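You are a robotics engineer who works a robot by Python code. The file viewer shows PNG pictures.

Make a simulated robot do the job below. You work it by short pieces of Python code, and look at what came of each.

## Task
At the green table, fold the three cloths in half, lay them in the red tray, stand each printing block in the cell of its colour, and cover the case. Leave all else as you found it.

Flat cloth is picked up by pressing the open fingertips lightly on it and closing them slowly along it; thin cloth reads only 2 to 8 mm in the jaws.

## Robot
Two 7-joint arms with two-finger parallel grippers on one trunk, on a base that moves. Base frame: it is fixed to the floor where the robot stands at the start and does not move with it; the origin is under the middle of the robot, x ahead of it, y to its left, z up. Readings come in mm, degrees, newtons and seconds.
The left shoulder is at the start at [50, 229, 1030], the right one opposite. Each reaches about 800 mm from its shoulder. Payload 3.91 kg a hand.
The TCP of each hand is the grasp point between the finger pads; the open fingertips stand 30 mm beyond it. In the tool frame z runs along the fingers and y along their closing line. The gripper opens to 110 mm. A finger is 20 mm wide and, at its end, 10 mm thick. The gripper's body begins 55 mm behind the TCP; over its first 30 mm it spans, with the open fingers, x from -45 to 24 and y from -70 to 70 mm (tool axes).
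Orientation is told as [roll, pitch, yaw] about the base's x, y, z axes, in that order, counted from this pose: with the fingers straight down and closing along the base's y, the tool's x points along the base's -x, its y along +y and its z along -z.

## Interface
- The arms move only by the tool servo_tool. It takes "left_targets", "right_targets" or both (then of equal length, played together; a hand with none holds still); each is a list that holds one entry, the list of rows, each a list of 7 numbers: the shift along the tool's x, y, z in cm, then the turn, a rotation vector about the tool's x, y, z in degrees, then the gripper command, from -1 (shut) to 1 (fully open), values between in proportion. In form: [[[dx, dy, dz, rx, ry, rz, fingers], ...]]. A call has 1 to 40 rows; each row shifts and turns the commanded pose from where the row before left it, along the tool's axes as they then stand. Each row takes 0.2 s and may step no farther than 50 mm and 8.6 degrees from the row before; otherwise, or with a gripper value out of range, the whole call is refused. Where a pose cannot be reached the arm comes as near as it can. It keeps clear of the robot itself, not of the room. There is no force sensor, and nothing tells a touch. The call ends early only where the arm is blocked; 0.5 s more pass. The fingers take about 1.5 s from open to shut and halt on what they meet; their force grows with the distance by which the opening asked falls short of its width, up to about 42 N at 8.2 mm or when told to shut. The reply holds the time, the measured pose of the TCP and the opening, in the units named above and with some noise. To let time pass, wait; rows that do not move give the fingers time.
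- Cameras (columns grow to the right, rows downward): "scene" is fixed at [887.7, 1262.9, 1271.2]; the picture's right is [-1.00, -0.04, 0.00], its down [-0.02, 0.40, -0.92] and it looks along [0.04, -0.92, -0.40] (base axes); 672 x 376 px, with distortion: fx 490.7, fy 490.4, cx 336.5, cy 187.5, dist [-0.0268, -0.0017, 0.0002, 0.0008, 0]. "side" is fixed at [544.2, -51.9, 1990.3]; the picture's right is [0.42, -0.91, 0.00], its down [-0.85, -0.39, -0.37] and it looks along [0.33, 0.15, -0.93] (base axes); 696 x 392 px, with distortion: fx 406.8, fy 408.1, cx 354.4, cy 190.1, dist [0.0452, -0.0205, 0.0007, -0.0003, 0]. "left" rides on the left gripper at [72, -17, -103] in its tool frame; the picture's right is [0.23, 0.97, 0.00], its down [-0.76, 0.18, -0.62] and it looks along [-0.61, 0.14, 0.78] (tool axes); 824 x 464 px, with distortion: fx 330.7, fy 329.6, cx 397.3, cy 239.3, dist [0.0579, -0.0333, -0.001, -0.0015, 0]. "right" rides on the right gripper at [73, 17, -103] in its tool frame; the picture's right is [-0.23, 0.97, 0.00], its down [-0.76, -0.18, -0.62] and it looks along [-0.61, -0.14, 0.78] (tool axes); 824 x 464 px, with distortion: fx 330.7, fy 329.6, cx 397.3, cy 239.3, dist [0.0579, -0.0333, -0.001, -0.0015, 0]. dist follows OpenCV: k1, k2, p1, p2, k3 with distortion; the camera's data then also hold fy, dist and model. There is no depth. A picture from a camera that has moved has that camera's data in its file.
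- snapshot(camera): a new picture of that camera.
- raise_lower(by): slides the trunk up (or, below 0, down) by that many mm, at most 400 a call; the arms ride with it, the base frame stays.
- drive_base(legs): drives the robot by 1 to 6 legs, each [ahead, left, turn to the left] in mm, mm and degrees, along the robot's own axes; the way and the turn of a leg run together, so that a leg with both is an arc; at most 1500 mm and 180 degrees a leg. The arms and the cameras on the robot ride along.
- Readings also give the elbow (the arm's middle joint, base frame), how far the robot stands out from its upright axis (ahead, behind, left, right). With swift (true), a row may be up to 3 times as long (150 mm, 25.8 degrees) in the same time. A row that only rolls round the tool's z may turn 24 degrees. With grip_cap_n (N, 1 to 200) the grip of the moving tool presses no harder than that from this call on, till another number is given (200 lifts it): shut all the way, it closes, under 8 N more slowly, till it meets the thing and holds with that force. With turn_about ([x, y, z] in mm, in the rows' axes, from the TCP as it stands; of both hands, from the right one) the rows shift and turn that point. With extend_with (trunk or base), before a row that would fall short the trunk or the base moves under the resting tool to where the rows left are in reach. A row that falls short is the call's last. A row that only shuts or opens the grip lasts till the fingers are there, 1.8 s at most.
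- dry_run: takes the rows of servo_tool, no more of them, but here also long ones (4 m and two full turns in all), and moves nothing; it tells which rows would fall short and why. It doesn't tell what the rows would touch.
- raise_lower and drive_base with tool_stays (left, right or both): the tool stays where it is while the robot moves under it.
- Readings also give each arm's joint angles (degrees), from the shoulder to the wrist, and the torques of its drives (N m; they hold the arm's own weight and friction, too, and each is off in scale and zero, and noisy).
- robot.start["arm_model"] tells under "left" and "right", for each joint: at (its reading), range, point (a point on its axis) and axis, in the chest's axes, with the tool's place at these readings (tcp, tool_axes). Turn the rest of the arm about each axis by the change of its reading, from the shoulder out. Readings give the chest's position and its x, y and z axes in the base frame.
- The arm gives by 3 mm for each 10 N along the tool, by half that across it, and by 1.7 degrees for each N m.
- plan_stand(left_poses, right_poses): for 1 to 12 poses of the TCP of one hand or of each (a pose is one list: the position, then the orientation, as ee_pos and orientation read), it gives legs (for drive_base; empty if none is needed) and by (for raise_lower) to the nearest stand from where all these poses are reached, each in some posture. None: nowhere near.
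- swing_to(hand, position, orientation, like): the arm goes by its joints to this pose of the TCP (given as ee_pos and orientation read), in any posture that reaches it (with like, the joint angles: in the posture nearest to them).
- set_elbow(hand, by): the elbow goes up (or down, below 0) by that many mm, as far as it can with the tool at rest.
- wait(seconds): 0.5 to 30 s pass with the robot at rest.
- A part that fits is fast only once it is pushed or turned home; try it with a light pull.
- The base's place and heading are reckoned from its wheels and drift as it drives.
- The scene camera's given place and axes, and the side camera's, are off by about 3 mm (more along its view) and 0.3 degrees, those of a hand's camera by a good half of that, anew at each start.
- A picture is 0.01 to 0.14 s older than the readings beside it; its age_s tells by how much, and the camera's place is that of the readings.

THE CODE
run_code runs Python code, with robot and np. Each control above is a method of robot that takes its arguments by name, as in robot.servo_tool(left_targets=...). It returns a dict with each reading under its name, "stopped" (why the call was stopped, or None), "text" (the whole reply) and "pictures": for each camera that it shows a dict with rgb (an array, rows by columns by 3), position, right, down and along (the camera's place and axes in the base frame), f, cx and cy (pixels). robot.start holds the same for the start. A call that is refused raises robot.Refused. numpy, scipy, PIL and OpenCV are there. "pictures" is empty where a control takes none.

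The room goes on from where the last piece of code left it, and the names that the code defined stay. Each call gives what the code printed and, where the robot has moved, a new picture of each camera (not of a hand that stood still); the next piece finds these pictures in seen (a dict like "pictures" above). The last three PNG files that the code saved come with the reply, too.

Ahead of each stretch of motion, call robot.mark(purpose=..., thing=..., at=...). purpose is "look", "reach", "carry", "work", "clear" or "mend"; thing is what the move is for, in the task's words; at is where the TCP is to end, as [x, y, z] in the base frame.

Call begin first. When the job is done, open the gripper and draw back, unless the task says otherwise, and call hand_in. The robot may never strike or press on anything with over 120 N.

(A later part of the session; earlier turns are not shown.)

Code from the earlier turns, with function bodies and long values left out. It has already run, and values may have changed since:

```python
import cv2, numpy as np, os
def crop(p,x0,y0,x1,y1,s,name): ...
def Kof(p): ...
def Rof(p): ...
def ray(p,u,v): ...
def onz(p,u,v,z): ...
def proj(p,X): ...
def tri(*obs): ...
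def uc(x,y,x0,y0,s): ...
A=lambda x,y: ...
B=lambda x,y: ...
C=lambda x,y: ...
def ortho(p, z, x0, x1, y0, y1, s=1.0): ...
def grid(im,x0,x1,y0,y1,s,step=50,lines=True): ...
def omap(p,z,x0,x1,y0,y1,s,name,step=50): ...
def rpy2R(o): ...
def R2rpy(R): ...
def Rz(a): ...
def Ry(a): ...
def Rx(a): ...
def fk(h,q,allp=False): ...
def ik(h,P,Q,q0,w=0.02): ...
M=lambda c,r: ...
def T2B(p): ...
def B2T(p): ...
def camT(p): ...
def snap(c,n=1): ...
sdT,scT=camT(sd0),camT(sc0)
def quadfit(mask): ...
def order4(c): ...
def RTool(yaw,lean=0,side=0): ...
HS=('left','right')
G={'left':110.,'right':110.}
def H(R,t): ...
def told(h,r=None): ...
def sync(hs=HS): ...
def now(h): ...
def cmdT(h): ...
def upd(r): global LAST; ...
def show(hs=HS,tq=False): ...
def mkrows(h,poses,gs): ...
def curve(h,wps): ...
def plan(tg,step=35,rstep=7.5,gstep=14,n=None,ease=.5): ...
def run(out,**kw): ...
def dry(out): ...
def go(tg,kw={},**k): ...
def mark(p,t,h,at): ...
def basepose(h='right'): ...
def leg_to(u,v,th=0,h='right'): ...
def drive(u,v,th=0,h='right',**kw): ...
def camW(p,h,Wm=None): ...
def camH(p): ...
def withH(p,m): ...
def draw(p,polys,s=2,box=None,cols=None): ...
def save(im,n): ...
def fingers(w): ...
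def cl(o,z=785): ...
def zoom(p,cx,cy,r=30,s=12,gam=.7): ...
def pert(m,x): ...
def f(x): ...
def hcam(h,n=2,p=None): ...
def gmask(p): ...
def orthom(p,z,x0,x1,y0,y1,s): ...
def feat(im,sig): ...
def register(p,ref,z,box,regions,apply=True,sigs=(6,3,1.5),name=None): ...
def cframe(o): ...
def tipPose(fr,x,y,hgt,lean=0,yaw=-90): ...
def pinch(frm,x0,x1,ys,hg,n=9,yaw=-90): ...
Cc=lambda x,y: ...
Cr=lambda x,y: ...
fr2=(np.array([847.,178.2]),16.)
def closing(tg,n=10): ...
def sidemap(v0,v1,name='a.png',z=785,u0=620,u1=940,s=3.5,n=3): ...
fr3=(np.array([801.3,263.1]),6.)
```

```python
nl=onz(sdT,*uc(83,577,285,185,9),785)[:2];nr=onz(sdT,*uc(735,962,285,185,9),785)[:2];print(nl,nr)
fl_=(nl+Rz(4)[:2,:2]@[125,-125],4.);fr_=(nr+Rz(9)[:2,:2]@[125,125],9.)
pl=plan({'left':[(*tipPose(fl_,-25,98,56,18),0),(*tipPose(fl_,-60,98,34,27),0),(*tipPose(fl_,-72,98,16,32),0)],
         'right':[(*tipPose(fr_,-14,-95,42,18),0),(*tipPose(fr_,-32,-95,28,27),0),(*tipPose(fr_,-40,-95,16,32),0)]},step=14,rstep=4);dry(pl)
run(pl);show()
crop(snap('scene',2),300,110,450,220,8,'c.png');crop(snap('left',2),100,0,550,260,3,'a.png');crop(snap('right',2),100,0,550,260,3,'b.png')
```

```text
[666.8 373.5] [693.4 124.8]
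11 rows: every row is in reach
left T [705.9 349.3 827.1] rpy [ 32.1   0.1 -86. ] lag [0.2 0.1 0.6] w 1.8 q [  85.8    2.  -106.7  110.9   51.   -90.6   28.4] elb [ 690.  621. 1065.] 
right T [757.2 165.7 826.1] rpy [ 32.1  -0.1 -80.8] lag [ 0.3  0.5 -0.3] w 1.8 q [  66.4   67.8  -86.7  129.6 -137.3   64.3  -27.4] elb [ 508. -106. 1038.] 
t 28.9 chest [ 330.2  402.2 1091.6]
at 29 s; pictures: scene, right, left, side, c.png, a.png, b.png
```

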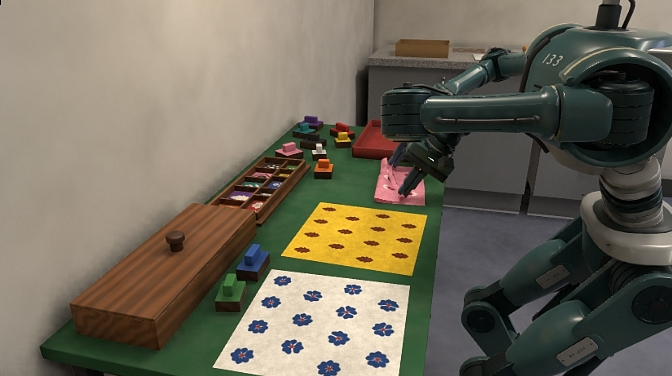

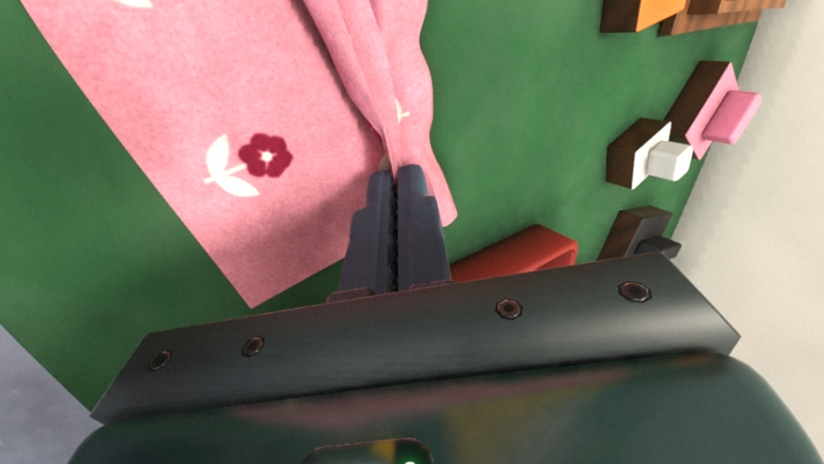

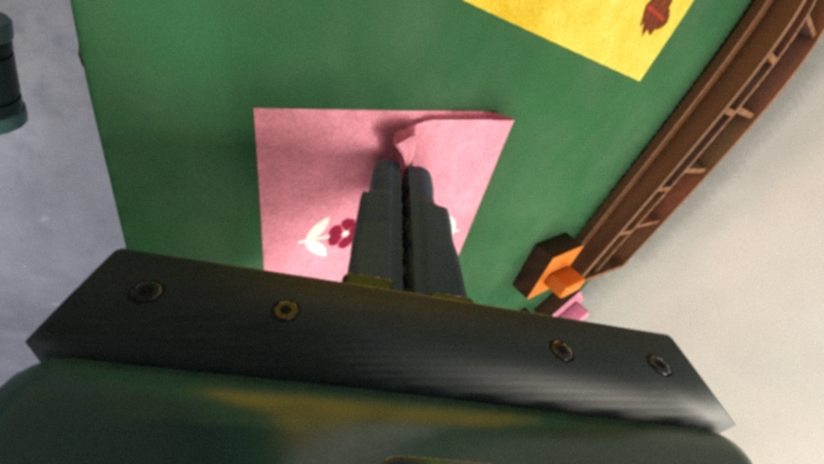

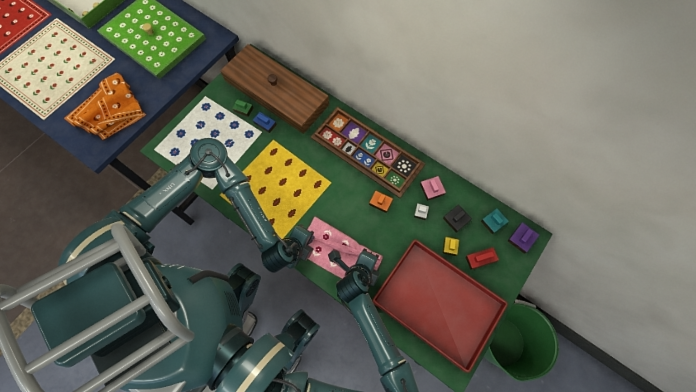

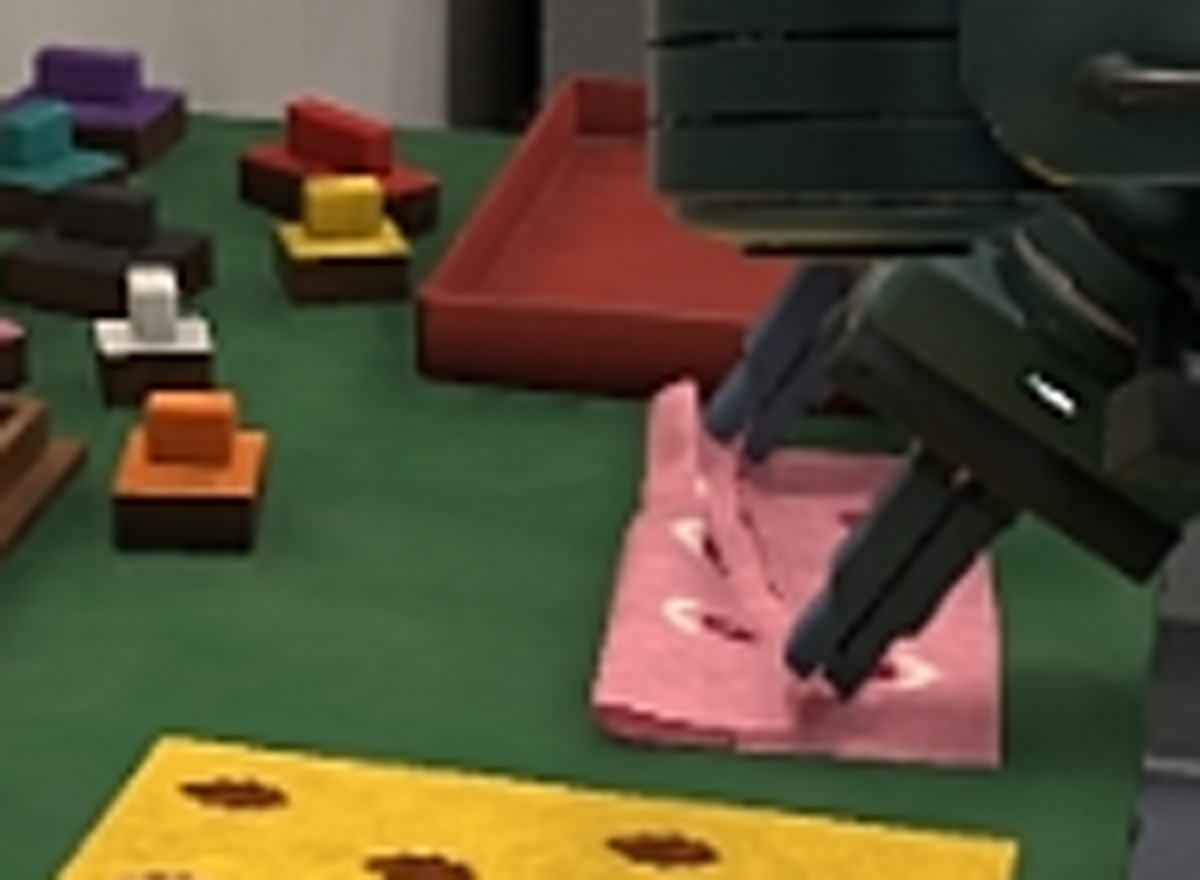

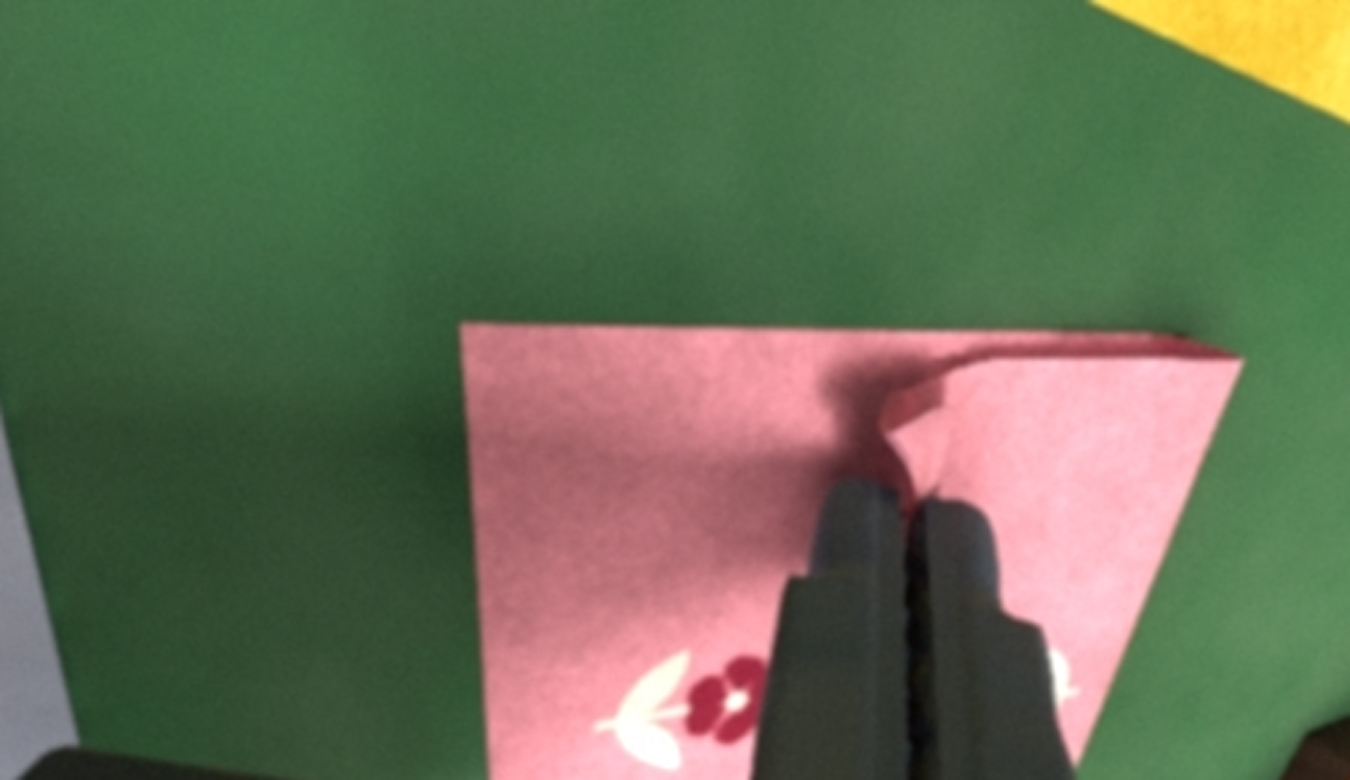

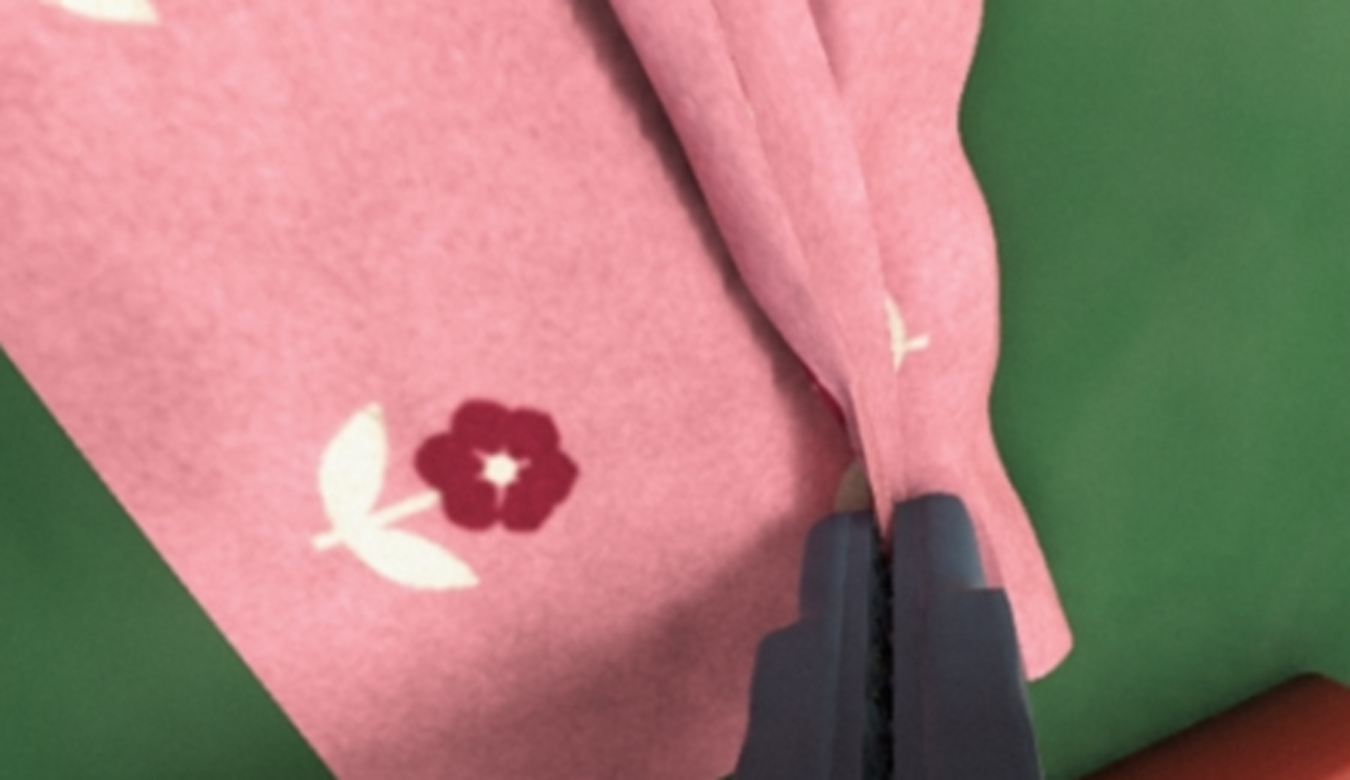

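```python
go({'right':[(*tipPose(fr_,-58,-96,15,32),0)],'left':[(*tipPose(fl_,-77,98,14,32),0)]},n=3)
mark('clear','pink cloth','right',tipPose(fr_,-85,-96,75,15)[0])
pl=plan({'left':[(*tipPose(fl_,-82,98,18,32),18),(*tipPose(fl_,-98,98,34,30),32),(*tipPose(fl_,-95,100,85,15),50)],
         'right':[(*tipPose(fr_,-63,-96,19,32),18),(*tipPose(fr_,-84,-96,34,30),32),(*tipPose(fr_,-85,-96,85,15),50)]},step=22,gstep=7);dry(pl)
run(pl);show()
crop(snap('scene',2),330,130,450,220,10,'c.png');crop(snap('left',2),100,0,550,260,3,'a.png');crop(snap('right',2),100,0,550,260,3,'b.png')
```

```text
8 rows: every row is in reach
left T [690.9 350.8 899.9] rpy [ 15.1  -0.1 -86.1] lag [0.2 0.6 0.9] w 49.7 q [ 89.5   6.6 -91.4 109.8  74.6 -93.2  17.1] elb [ 691.  644. 1089.] 
right T [721.1 159.8 899.2] rpy [ 15.   -0.1 -80.8] lag [0.4 1.3 0.2] w 50.6 q [  80.3   67.6  -81.   130.5 -105.    83.6  -36. ] elb [ 518. -105. 1072.] 
t 32.6 chest [ 330.5  402.2 1091.6]
at 33 s; pictures: scene, right, left, side, c.png, a.png, b.png
```

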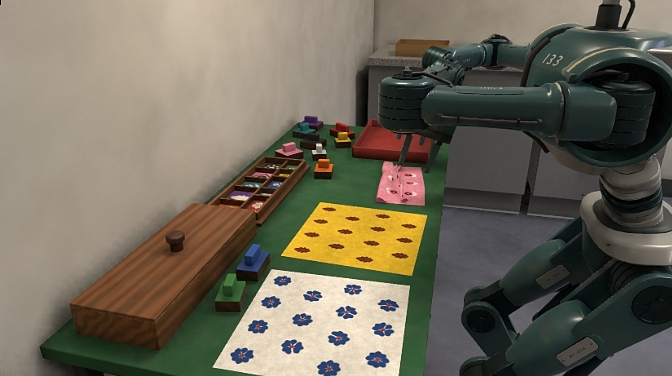

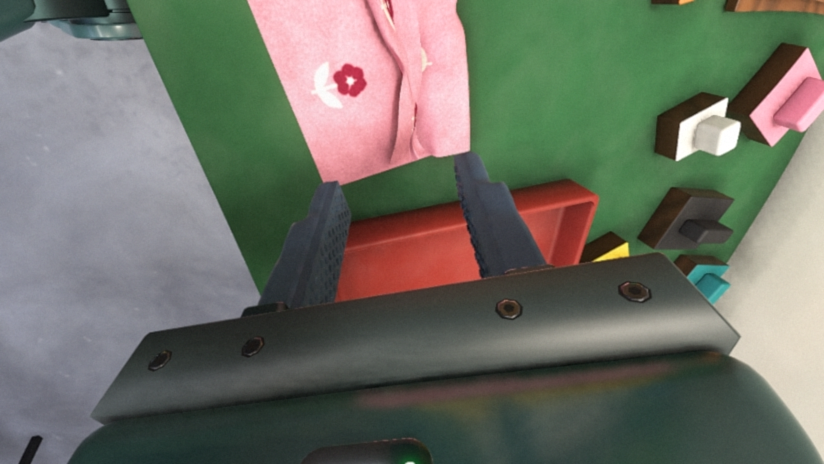

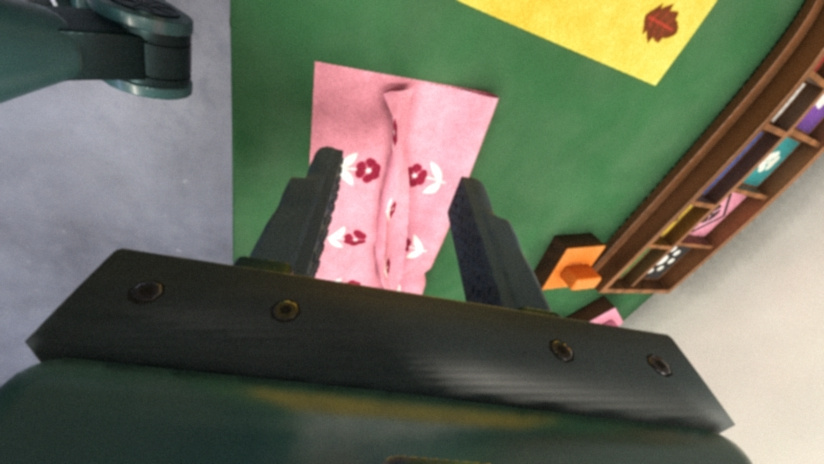

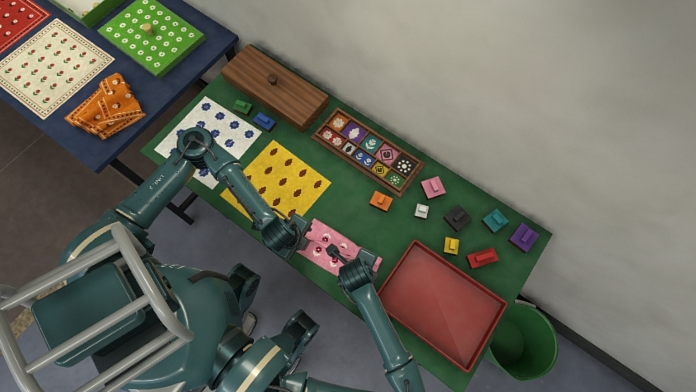

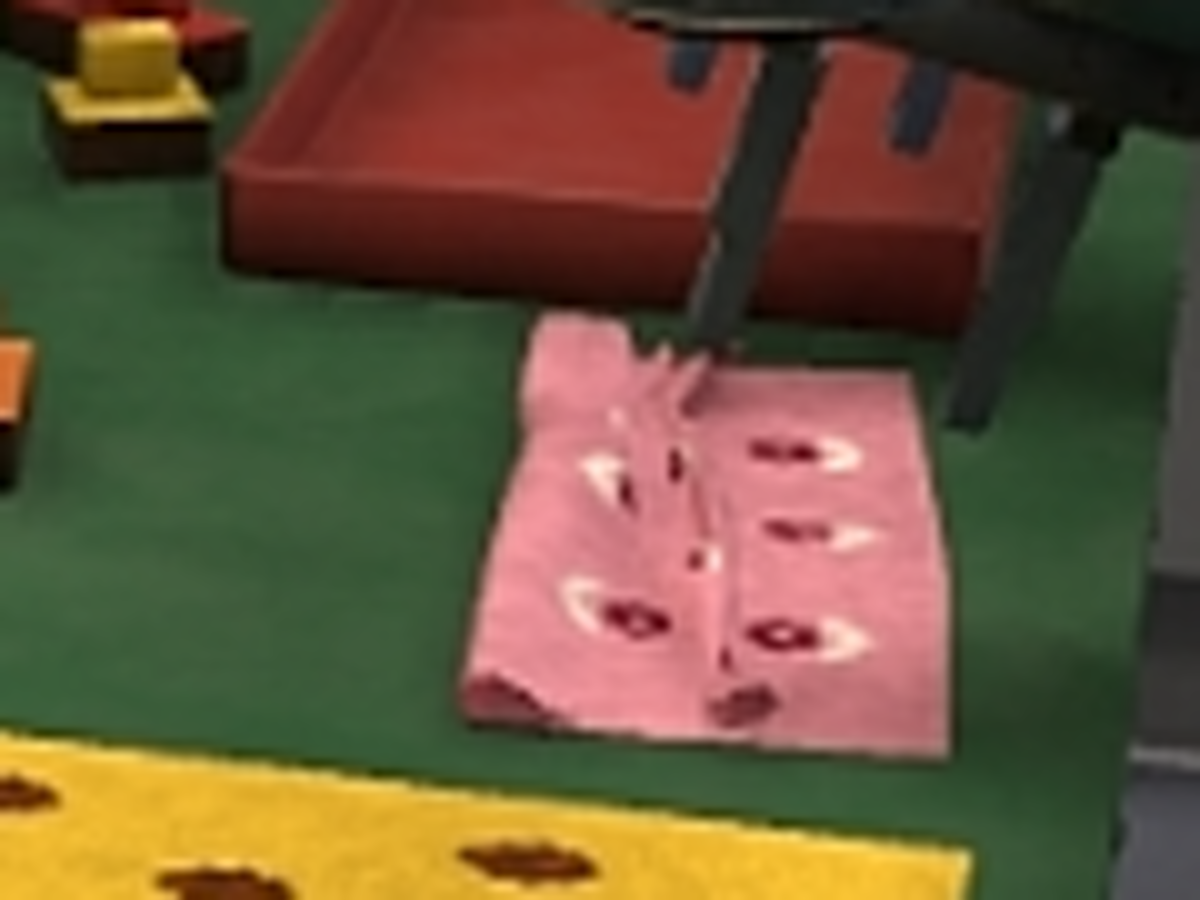

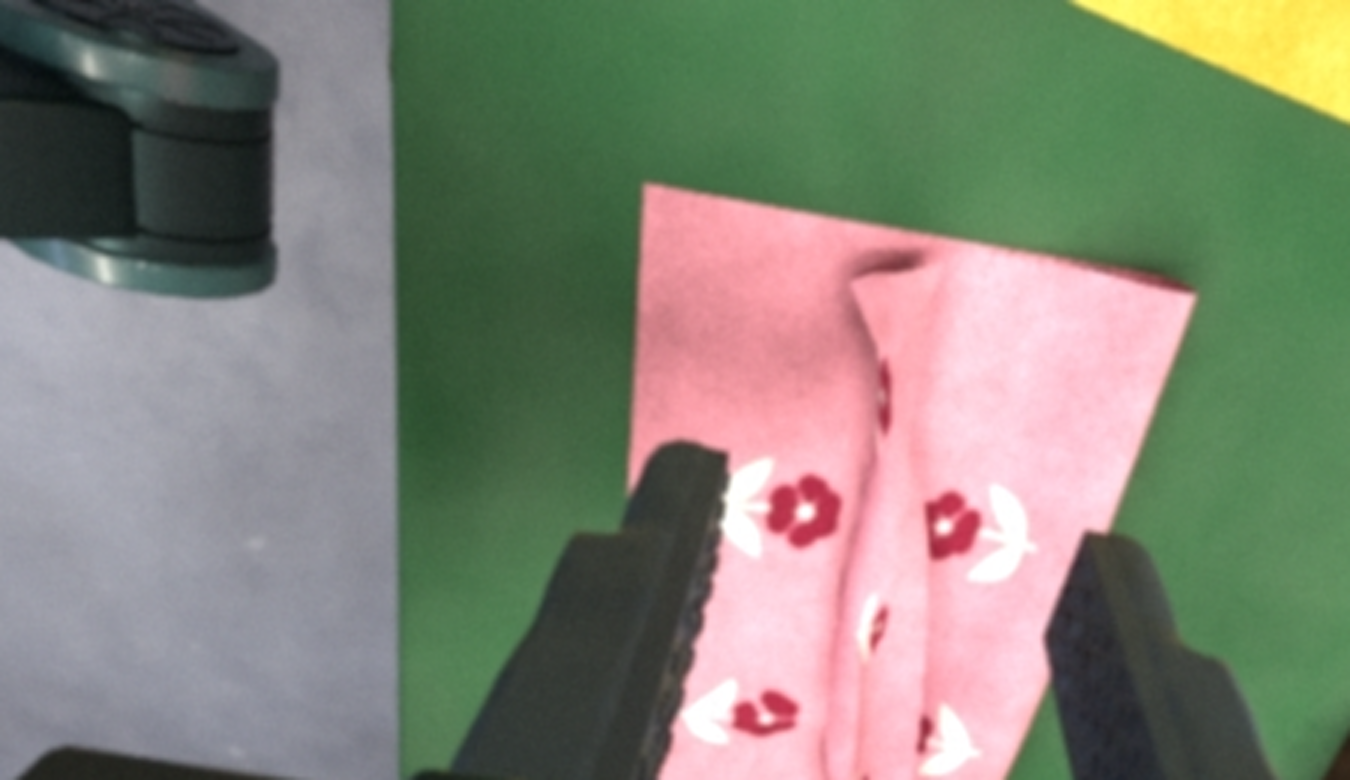

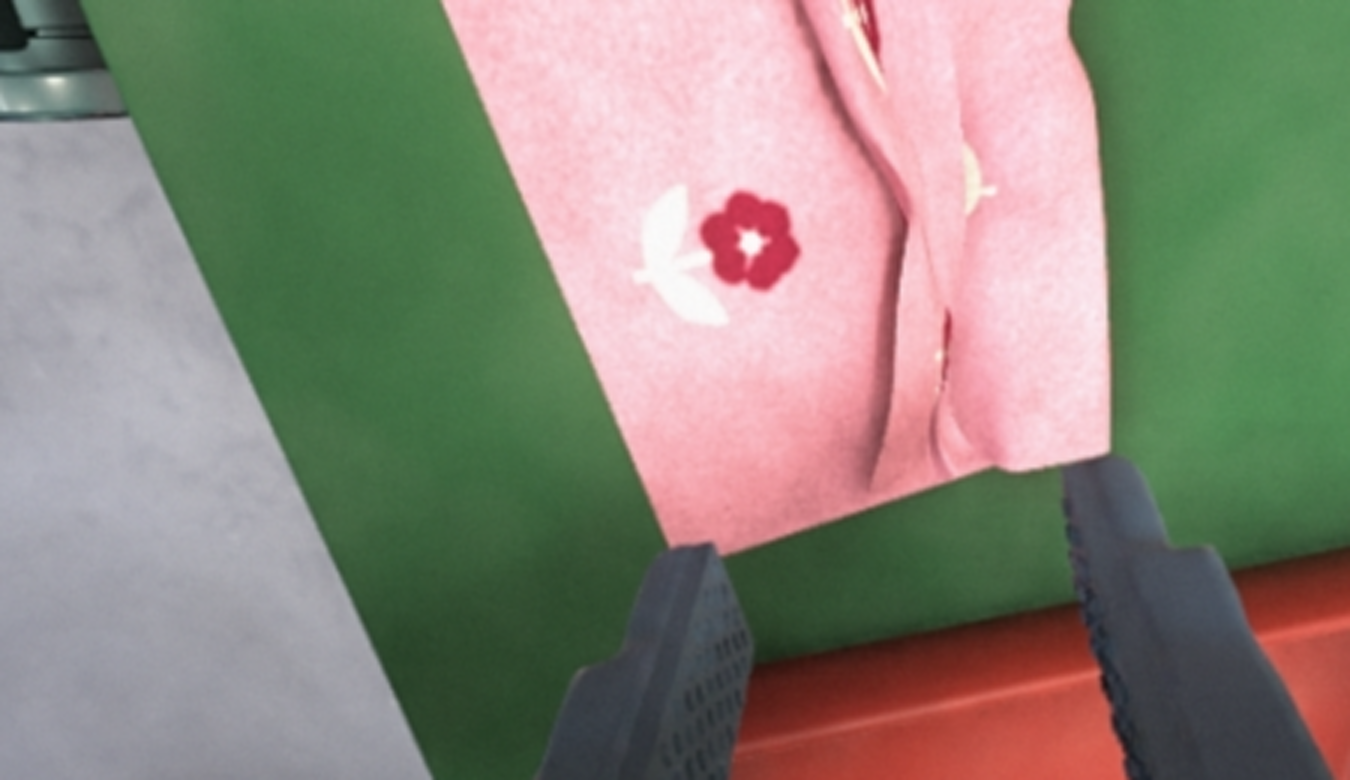

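```python
H3={h:hcam(h,3) for h in HS}
omap(camW(H3['left'],'left'),790,650,850,200,420,5,'a.png',20)
omap(camW(H3['right'],'right'),790,650,850,90,270,5,'b.png',20)
s_=camT(snap('scene',4));Cc=lambda x,y:uc(x,y,330,130,10)
print('fold left',tri((camW(H3['left'],'left'),*uc(1197,295,100,0,3)),(s_,*Cc(462,683))))
print('fold right',tri((camW(H3['right'],'right'),*uc(1110,455,100,0,3)),(s_,*Cc(535,318))))
sidemap(90,420,'c.png',790,640,860,4)
```

```text
fold left (array([778.2, 380.1, 794.9]), [0.4, 0.4])
fold right (array([798.2, 139.1, 797.1]), [0.1, 0.1])
at 33 s; pictures: a.png, b.png, c.png
```

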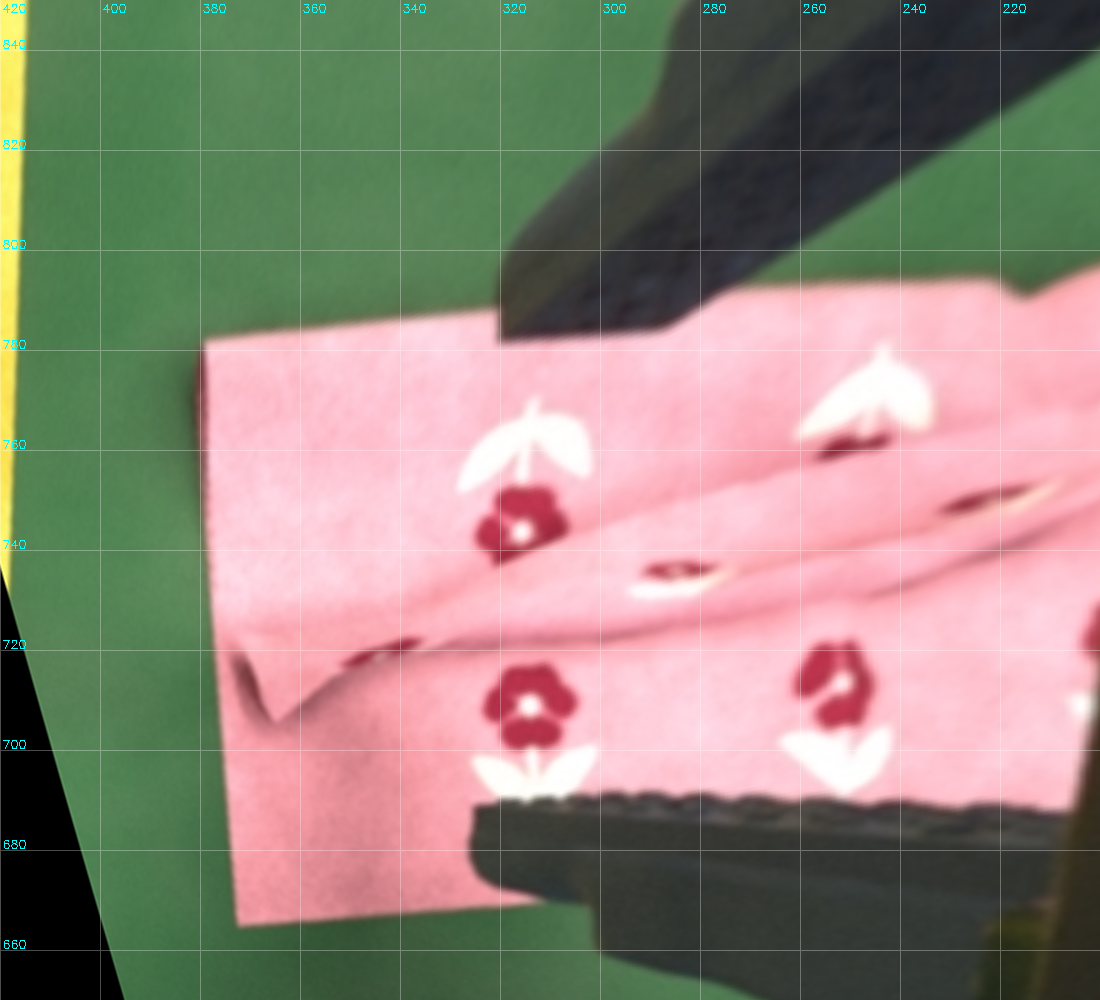

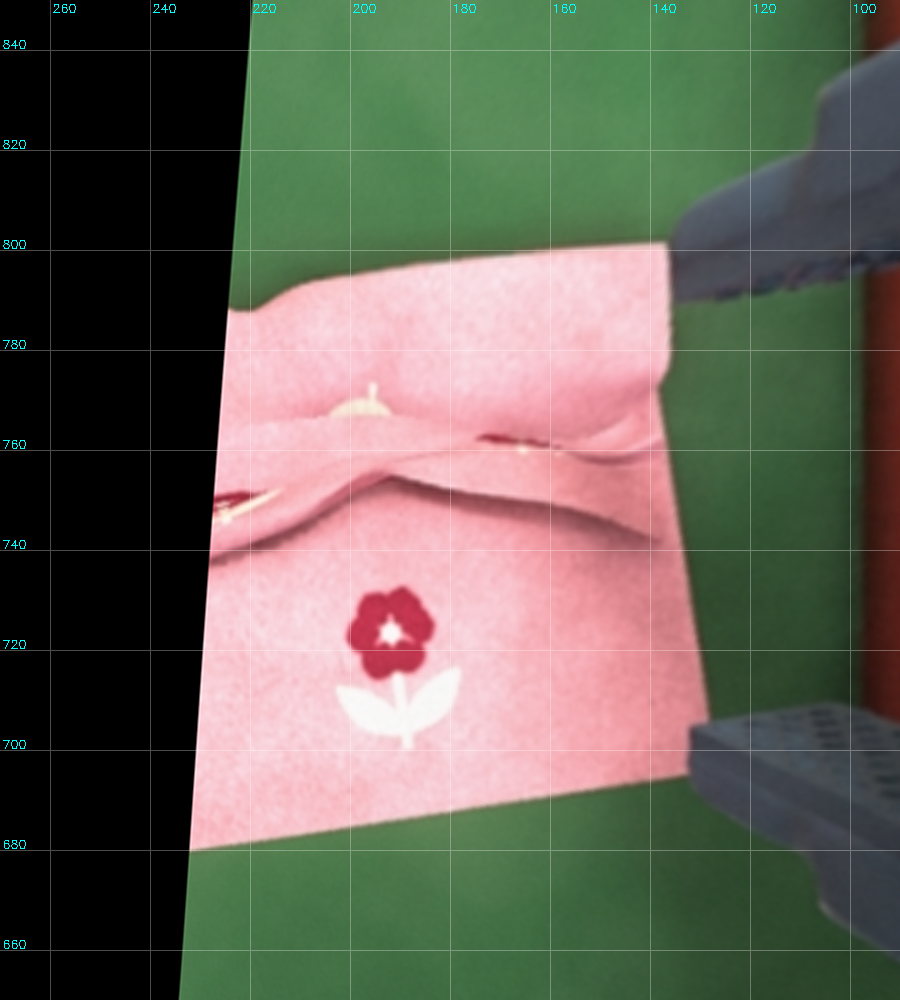

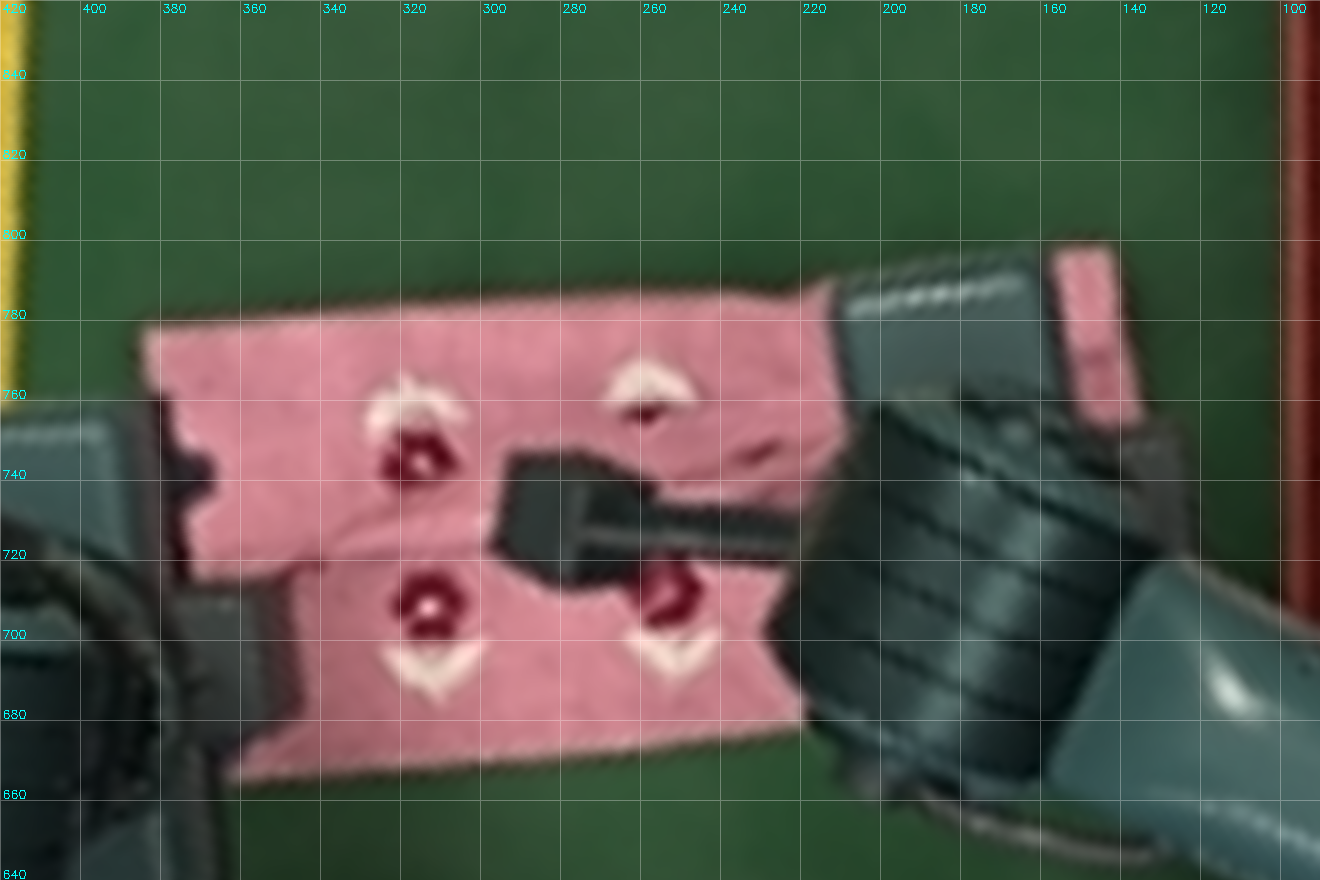

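```python
fL=(np.array([777.,352.]),5.);fR=(np.array([794.,167.]),6.)
mark('mend','pink cloth','right',tipPose(fR,0,0,0)[0])
pl=plan({'left':[(*tipPose(fL,-8,0,48,2),42),(*tipPose(fL,0,0,24),41),(*tipPose(fL,0,0,0.5),41)],'right':[(*tipPose(fR,-8,0,48,2),42),(*tipPose(fR,0,0,24),41),(*tipPose(fR,0,0,-1),41)]},step=20);dry(pl)
run(pl);show()
a1,b1=snap('left',1),snap('right',1)
def closing(tg,n=10):
    out={}
    for h,(p1,R1) in tg.items():
        c=cmdT(h);ts=np.r_[np.arange(1,n+1)/n,1];rows,end=mkrows(h,[H(R1,c[:3,3]+(p1-c[:3,3])*t) for t in ts],G[h]*(1-ts));out[h]=(rows,end,0.)
    return run(out)
closing({'left':tipPose(fL,-2,0,.5),'right':tipPose(fR,-2,0,-1)},9);show()
a2,b2=snap('left',1),snap('right',1)
def two(a,b,n,box=(230,20,560,260),s=2.4): save(np.hstack([draw(a,[],s,box),draw(b,[],s,box)]),n)
two(a1,b1,'a.png');two(a2,b2,'b.png')
```

```text
8 rows: every row is in reach
left T [777.5 352.8 818.1] rpy [  0.    0.  -85.2] lag [0.5 0.8 2.6] w 41.2 q [ 80.    5.4 -92.9  80.5  80.8 -84.7  -9.2] elb [ 687.  637. 1039.] 
right T [794.7 168.4 817.2] rpy [ -0.1  -0.3 -83.7] lag [0.7 1.4 3.2] w 41.2 q [  74.8   49.6  -85.3  100.  -101.    85.2  -45.6] elb [ 591.  -49. 1037.] 
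t 34.8 chest [ 329.5  402.6 1091.9]
left T [775.9 352.  818.3] rpy [  0.   -0.2 -85.1] lag [0.9 0.2 2.8] w 1.6 q [ 79.9   5.4 -92.7  80.9  80.7 -84.7  -8.8] elb [ 687.  638. 1038.] 
right T [793.3 168.2 817.2] rpy [  0.1  -0.1 -83.8] lag [1.3 1.5 3.2] w 0.0 q [  74.6   50.   -85.1  100.5 -101.    85.   -45.5] elb [ 589.  -50. 1037.] 
t 38.0 chest [ 329.5  402.5 1091.8]
at 38 s; pictures: scene, right, left, side, a.png, b.png
```

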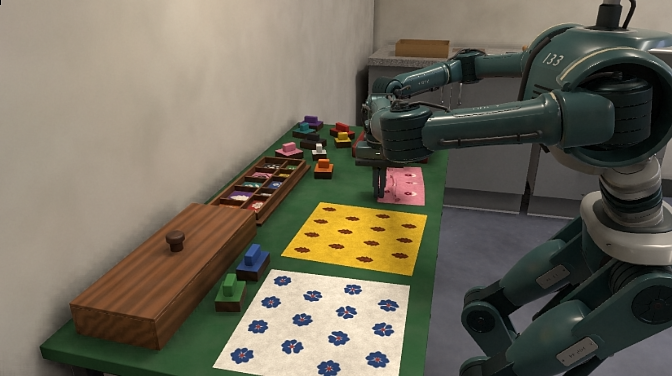

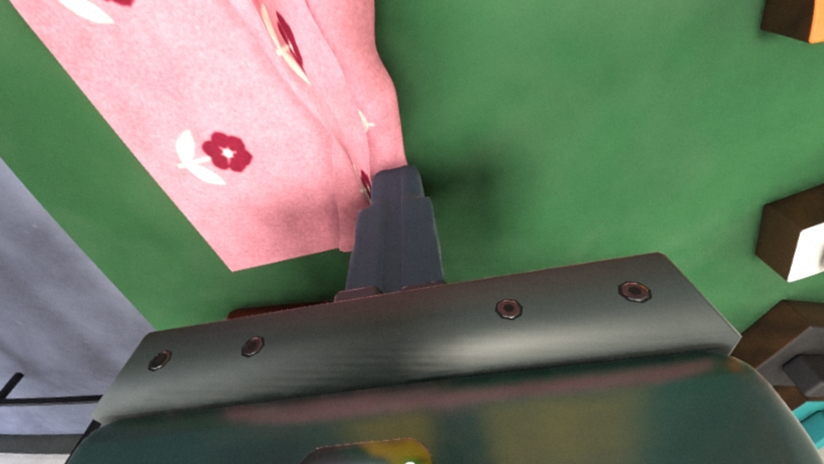

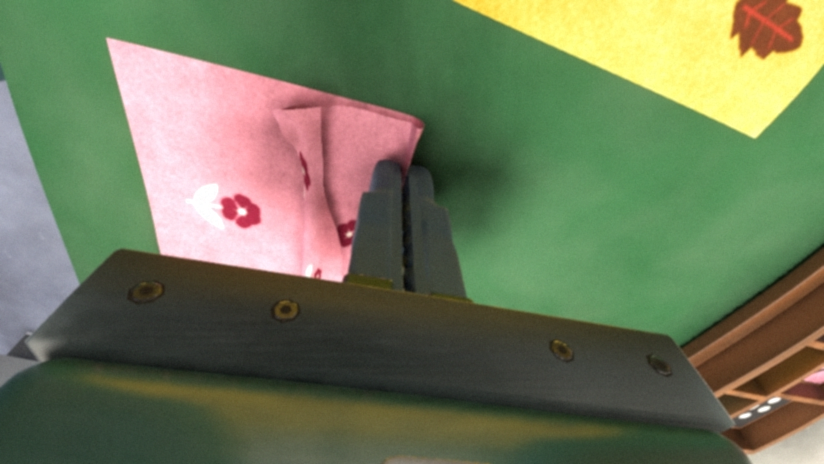

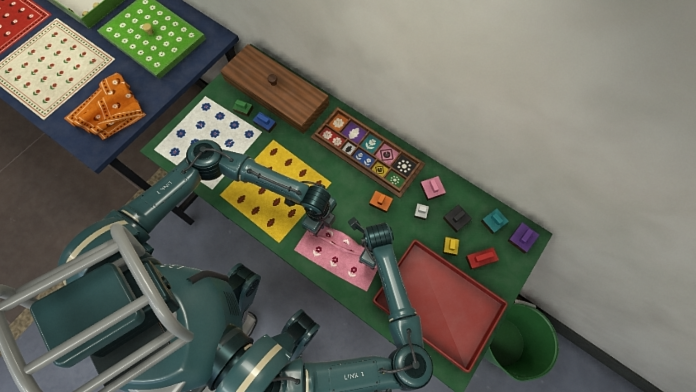

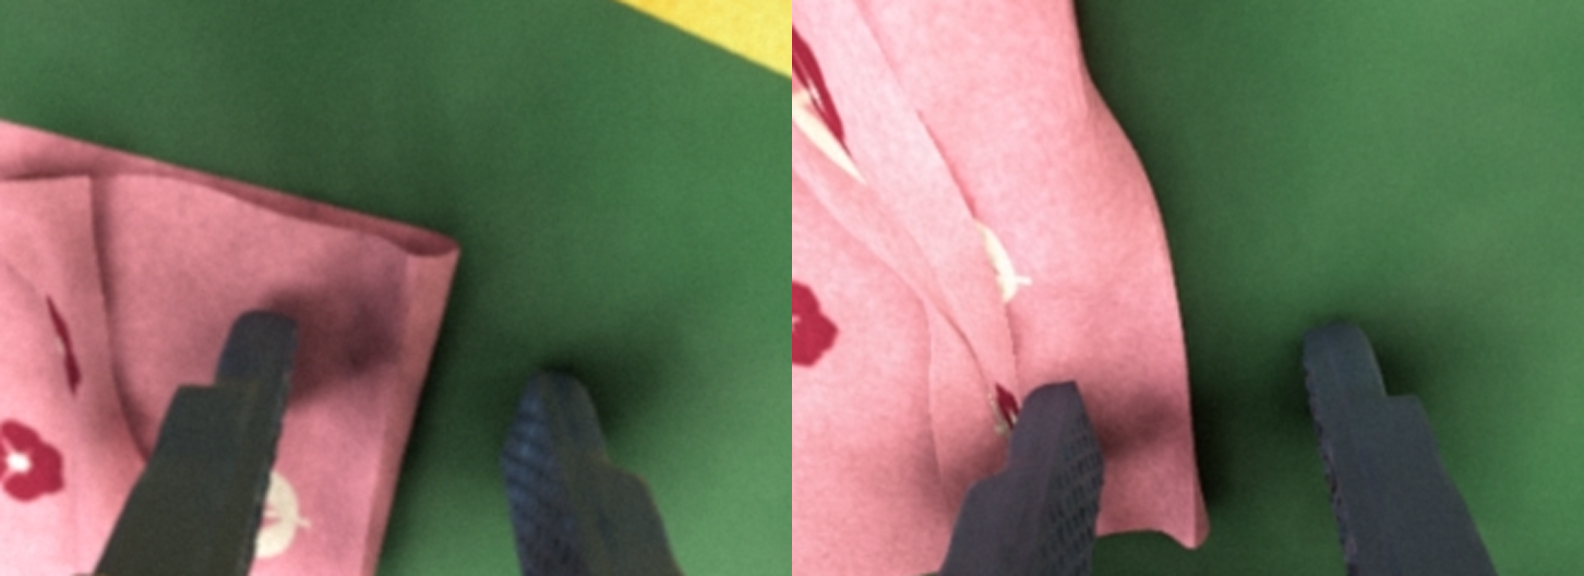

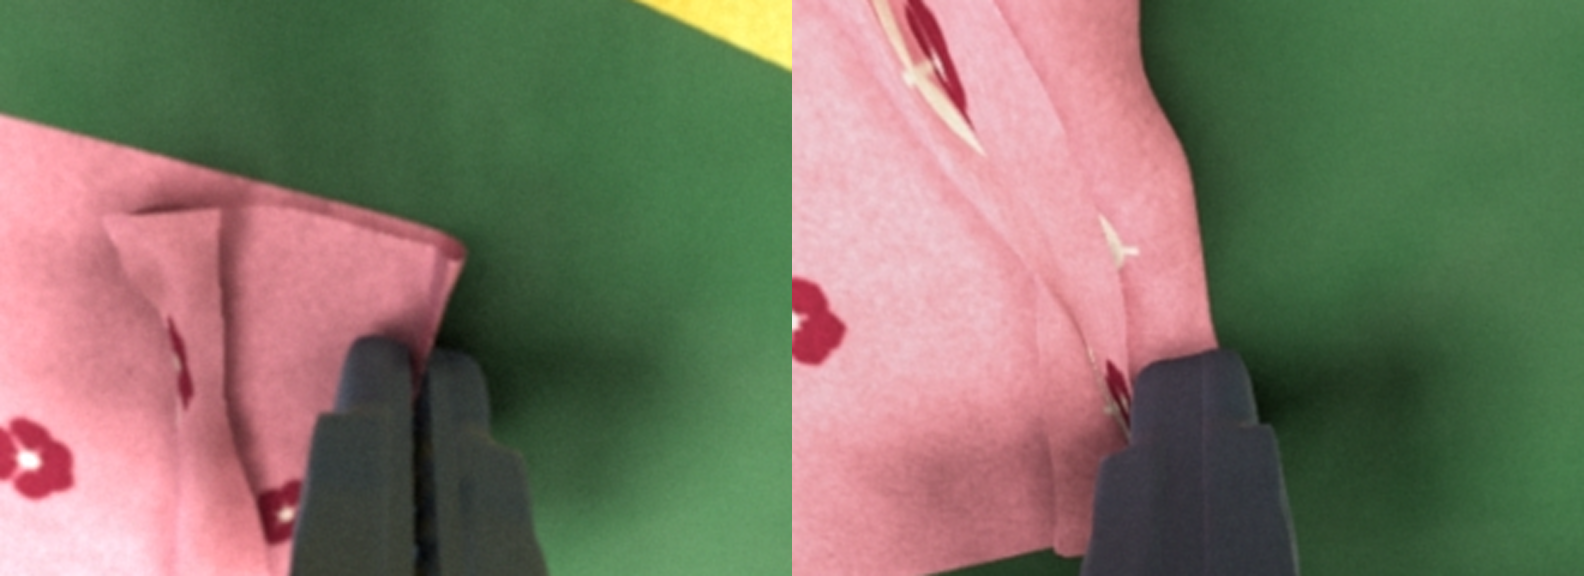

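```python
mark('mend','pink cloth','right',tipPose(fR,-2,0,6)[0])
go({'right':[(*tipPose(fR,-3,0,0),26),(*tipPose(fR,-3,0,2),40),(*tipPose(fR,-3,0,20),42)]},step=12,gstep=8);show()
b1=hcam('right',3);crop(b1,230,20,560,280,4,'a.png')
crop(snap('scene',3),350,140,450,215,12,'c.png')
```

```text
left T [776.  352.1 818.3] rpy [ -0.1  -0.1 -85.1] lag [1.  0.2 2.8] w 1.6 q [ 79.9   5.5 -92.7  80.9  80.8 -84.7  -8.8] elb [ 687.  638. 1038.] 
right T [791.6 167.9 834.9] rpy [  0.2  -0.2 -83.8] lag [ 0.6  1.2 -0.1] w 42.1 q [ 76.2  50.6 -84.1 101.9 -99.7  87.1 -44.9] elb [ 589.  -53. 1044.] 
t 41.4 chest [ 329.9  402.4 1091.8]
at 41 s; pictures: scene, right, side, a.png, c.png
```

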